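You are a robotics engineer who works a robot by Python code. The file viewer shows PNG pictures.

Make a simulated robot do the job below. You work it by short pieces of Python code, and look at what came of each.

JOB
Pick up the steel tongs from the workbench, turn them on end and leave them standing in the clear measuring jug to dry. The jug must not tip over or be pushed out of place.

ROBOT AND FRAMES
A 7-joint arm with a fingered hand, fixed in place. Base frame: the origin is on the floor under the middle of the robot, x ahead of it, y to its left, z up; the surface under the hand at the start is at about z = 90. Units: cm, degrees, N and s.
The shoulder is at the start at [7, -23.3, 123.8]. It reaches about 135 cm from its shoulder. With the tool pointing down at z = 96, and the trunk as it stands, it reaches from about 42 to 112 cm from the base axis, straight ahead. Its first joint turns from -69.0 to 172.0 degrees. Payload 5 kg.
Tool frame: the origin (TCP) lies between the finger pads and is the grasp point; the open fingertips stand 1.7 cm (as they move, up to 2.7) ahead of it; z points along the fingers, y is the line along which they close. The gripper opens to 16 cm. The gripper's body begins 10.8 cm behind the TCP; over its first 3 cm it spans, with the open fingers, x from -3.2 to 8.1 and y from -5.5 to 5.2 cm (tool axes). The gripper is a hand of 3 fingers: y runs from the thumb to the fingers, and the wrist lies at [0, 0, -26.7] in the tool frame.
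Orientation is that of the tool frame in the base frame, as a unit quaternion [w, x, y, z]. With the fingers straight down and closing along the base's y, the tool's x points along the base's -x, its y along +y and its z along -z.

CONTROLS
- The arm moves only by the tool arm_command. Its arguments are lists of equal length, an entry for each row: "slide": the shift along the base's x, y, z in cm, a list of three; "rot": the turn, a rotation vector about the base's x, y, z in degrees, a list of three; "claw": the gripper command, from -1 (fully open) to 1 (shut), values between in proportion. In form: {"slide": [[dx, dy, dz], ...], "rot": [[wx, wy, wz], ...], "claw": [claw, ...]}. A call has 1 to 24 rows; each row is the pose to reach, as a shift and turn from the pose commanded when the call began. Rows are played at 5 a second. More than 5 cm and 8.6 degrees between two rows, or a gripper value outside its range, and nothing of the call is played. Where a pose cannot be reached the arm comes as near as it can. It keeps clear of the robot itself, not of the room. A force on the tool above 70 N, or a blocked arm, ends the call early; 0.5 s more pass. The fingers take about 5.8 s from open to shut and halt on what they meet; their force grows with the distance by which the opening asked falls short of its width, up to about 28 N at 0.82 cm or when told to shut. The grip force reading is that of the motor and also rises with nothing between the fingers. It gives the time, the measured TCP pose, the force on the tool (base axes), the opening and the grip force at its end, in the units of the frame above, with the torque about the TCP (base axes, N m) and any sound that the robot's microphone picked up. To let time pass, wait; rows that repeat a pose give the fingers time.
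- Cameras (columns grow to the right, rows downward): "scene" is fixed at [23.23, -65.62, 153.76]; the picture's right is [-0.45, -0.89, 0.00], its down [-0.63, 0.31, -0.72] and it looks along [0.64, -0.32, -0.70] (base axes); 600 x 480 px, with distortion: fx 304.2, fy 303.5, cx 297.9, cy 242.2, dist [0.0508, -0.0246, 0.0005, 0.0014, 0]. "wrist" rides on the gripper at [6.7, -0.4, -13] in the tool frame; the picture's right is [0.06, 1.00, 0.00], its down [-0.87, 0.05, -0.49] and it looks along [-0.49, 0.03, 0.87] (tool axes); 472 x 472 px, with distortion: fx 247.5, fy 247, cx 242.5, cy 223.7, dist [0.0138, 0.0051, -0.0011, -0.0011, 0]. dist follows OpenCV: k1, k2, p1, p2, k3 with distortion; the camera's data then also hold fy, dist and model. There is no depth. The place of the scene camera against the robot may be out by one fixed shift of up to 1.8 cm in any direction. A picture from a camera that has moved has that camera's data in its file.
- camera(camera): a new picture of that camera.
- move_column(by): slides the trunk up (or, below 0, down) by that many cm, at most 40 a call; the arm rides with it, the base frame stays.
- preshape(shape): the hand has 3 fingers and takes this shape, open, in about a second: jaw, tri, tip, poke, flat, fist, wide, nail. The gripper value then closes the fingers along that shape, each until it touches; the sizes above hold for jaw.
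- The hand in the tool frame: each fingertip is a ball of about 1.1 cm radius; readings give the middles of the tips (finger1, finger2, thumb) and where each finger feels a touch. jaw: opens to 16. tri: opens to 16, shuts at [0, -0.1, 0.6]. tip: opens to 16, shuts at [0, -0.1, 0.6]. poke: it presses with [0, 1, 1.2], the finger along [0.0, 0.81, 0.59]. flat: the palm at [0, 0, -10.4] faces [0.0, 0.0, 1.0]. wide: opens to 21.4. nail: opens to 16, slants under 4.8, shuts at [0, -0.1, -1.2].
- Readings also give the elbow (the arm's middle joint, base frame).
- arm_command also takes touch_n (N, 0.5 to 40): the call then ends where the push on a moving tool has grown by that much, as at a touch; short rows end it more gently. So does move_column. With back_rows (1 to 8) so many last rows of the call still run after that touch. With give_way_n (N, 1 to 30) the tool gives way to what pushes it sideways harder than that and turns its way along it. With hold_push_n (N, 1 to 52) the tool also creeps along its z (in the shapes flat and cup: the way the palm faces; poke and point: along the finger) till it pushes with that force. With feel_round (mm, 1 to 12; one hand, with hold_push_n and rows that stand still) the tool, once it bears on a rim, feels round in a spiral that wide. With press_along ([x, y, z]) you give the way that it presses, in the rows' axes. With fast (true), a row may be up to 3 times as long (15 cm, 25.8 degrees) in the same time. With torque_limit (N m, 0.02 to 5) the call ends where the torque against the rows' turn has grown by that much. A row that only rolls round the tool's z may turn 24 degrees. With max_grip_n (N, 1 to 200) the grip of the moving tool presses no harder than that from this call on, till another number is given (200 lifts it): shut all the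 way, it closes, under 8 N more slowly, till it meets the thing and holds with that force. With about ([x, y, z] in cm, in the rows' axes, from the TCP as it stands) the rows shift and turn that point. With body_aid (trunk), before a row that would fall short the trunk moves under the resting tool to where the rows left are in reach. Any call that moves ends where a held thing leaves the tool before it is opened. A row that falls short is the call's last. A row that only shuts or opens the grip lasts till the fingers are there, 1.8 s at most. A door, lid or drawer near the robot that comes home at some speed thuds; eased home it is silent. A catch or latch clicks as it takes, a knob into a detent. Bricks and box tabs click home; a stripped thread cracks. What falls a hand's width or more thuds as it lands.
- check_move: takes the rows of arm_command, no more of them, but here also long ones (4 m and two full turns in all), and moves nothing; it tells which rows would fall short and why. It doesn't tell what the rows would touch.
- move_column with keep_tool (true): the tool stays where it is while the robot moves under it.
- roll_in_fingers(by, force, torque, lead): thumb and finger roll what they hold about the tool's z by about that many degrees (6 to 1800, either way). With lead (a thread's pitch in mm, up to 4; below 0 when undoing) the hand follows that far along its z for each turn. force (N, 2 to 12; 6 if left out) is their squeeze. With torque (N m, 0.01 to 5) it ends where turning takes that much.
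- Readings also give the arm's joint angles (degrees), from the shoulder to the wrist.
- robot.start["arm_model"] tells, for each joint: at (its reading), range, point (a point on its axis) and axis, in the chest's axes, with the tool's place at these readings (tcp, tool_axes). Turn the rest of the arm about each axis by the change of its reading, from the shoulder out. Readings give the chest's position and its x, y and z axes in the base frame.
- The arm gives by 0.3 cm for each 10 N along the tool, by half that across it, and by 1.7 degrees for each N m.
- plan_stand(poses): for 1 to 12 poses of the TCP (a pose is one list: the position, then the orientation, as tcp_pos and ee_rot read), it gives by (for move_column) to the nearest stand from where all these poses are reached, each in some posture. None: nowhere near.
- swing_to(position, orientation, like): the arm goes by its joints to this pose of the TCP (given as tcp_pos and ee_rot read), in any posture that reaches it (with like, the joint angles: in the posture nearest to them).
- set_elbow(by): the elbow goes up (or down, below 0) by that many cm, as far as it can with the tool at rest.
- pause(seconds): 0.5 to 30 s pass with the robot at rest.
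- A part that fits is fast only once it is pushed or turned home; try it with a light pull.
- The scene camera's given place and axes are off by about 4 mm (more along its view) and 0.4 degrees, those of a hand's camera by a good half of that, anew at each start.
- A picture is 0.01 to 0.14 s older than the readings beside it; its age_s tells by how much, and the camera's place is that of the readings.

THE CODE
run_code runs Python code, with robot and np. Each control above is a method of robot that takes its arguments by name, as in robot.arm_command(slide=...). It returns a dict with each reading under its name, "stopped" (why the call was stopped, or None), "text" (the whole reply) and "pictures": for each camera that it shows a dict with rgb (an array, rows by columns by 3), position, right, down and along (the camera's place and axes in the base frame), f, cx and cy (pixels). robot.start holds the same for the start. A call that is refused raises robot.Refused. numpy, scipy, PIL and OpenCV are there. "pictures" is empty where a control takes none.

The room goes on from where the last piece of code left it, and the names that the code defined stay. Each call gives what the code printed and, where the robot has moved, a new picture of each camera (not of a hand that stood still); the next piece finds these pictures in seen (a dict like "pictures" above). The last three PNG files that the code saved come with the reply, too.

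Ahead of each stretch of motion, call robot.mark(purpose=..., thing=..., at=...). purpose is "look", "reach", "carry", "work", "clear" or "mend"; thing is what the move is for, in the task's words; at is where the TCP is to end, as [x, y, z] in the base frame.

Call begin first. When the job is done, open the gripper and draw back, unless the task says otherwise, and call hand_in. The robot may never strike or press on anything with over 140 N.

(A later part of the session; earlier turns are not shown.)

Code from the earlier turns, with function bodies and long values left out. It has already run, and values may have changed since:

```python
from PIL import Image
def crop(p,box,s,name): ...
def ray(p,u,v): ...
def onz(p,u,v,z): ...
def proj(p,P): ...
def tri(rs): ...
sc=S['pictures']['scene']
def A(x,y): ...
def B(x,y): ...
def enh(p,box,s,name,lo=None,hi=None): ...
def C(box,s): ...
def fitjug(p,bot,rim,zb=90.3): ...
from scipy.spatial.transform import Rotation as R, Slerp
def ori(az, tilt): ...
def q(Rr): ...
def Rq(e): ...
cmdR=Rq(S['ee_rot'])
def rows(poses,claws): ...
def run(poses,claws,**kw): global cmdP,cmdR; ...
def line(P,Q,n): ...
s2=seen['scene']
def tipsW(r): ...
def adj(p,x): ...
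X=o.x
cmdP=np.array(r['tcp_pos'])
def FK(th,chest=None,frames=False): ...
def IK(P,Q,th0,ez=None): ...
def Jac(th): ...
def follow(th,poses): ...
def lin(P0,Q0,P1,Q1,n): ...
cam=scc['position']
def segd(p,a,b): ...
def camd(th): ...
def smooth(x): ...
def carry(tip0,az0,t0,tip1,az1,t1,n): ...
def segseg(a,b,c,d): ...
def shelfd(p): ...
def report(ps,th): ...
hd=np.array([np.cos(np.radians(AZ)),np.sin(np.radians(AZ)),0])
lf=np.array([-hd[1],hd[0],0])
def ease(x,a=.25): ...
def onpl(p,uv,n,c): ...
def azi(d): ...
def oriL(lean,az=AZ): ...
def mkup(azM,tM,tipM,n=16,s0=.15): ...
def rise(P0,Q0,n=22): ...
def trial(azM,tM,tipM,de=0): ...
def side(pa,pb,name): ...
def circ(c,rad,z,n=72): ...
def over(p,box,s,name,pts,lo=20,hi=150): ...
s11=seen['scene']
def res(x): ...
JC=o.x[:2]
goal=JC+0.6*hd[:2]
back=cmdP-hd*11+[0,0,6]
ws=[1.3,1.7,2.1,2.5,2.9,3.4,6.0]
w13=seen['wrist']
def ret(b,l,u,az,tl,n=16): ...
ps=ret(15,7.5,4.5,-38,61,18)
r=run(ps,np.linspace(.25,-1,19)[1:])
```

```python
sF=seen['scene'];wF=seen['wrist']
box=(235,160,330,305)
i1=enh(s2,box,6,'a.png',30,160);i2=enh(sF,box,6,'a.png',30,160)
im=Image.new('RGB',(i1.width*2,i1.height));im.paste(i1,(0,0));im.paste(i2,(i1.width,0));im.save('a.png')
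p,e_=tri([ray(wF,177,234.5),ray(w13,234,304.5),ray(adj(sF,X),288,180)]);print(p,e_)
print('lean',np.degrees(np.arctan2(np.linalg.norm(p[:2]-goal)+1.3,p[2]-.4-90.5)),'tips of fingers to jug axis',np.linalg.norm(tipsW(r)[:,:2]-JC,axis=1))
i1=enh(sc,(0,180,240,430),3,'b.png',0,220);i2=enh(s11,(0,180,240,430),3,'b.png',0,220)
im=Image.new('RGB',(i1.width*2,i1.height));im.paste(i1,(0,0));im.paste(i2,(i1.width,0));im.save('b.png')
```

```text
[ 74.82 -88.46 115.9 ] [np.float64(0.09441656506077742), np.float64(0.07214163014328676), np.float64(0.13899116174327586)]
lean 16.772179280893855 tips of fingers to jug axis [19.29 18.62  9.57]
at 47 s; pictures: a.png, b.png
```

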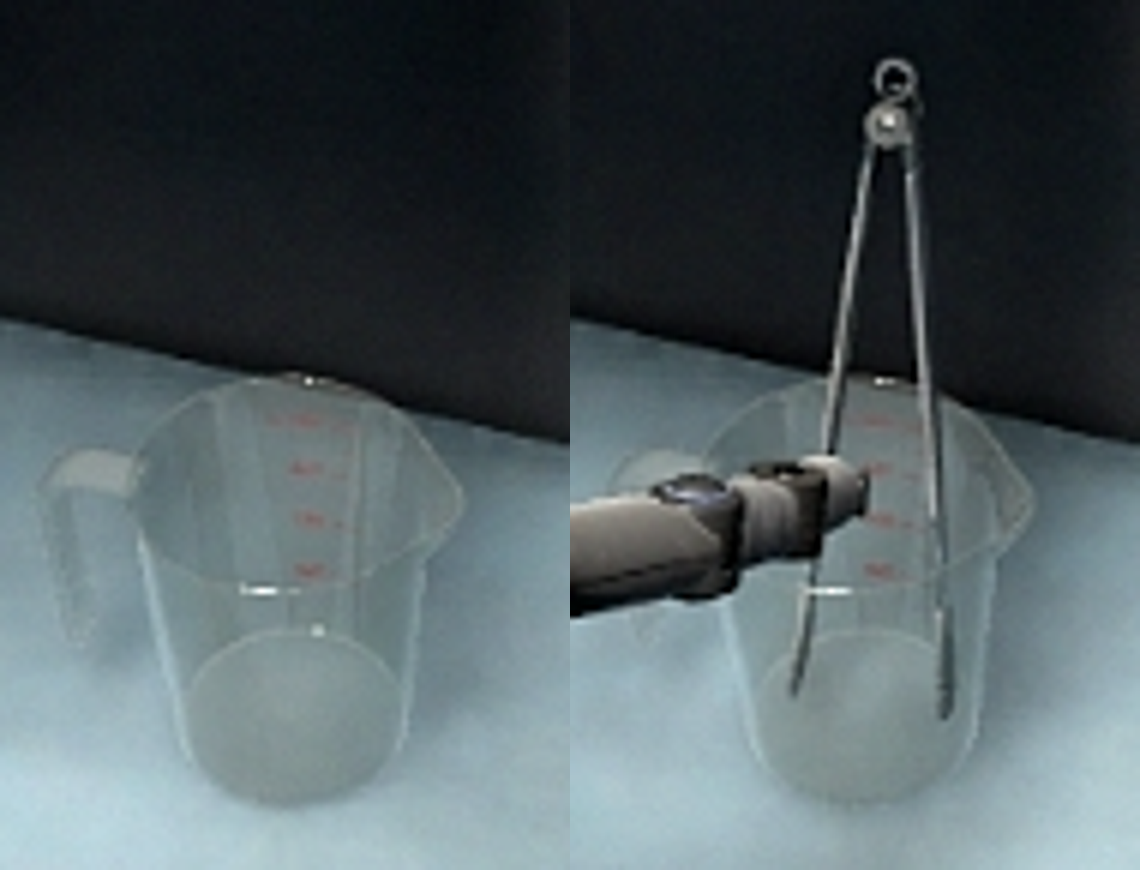

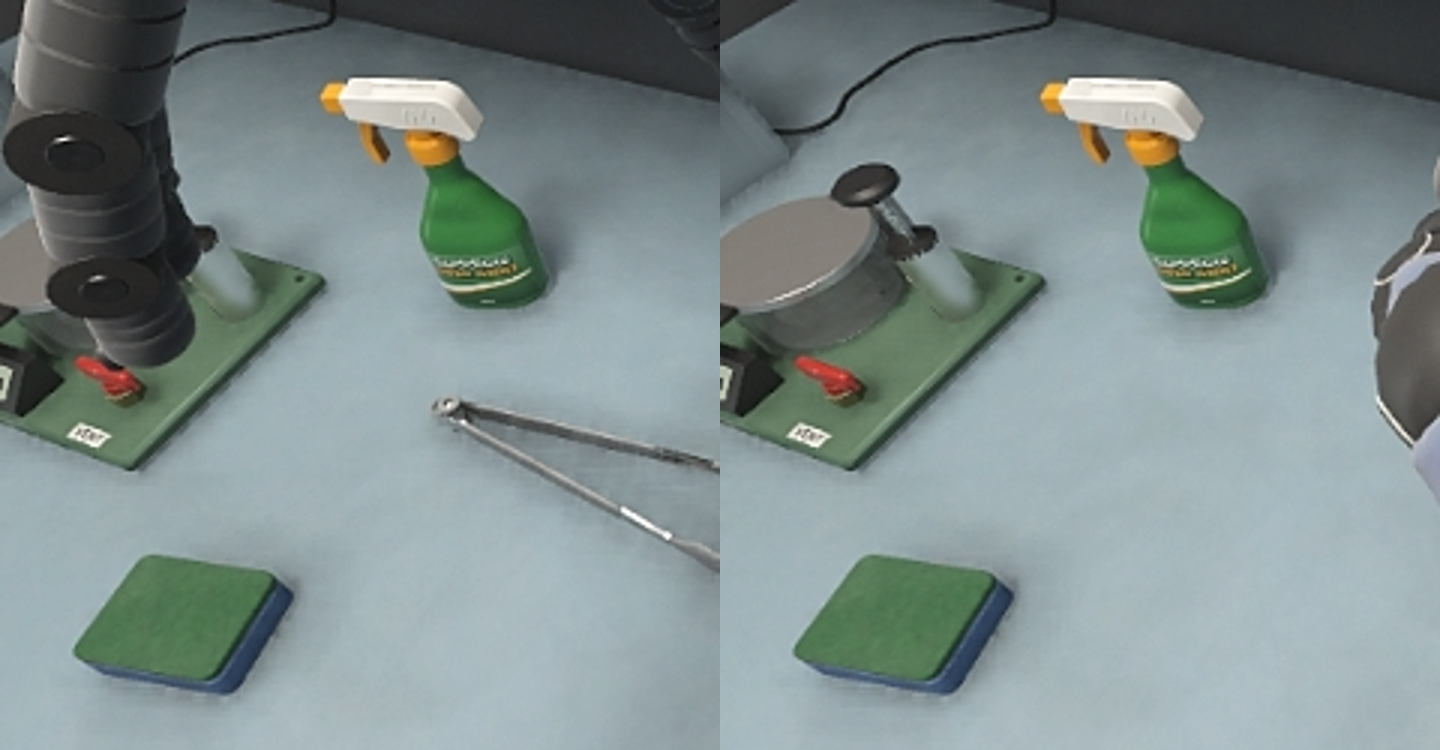

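Request:
hand_in()

```text
Handed in.
```

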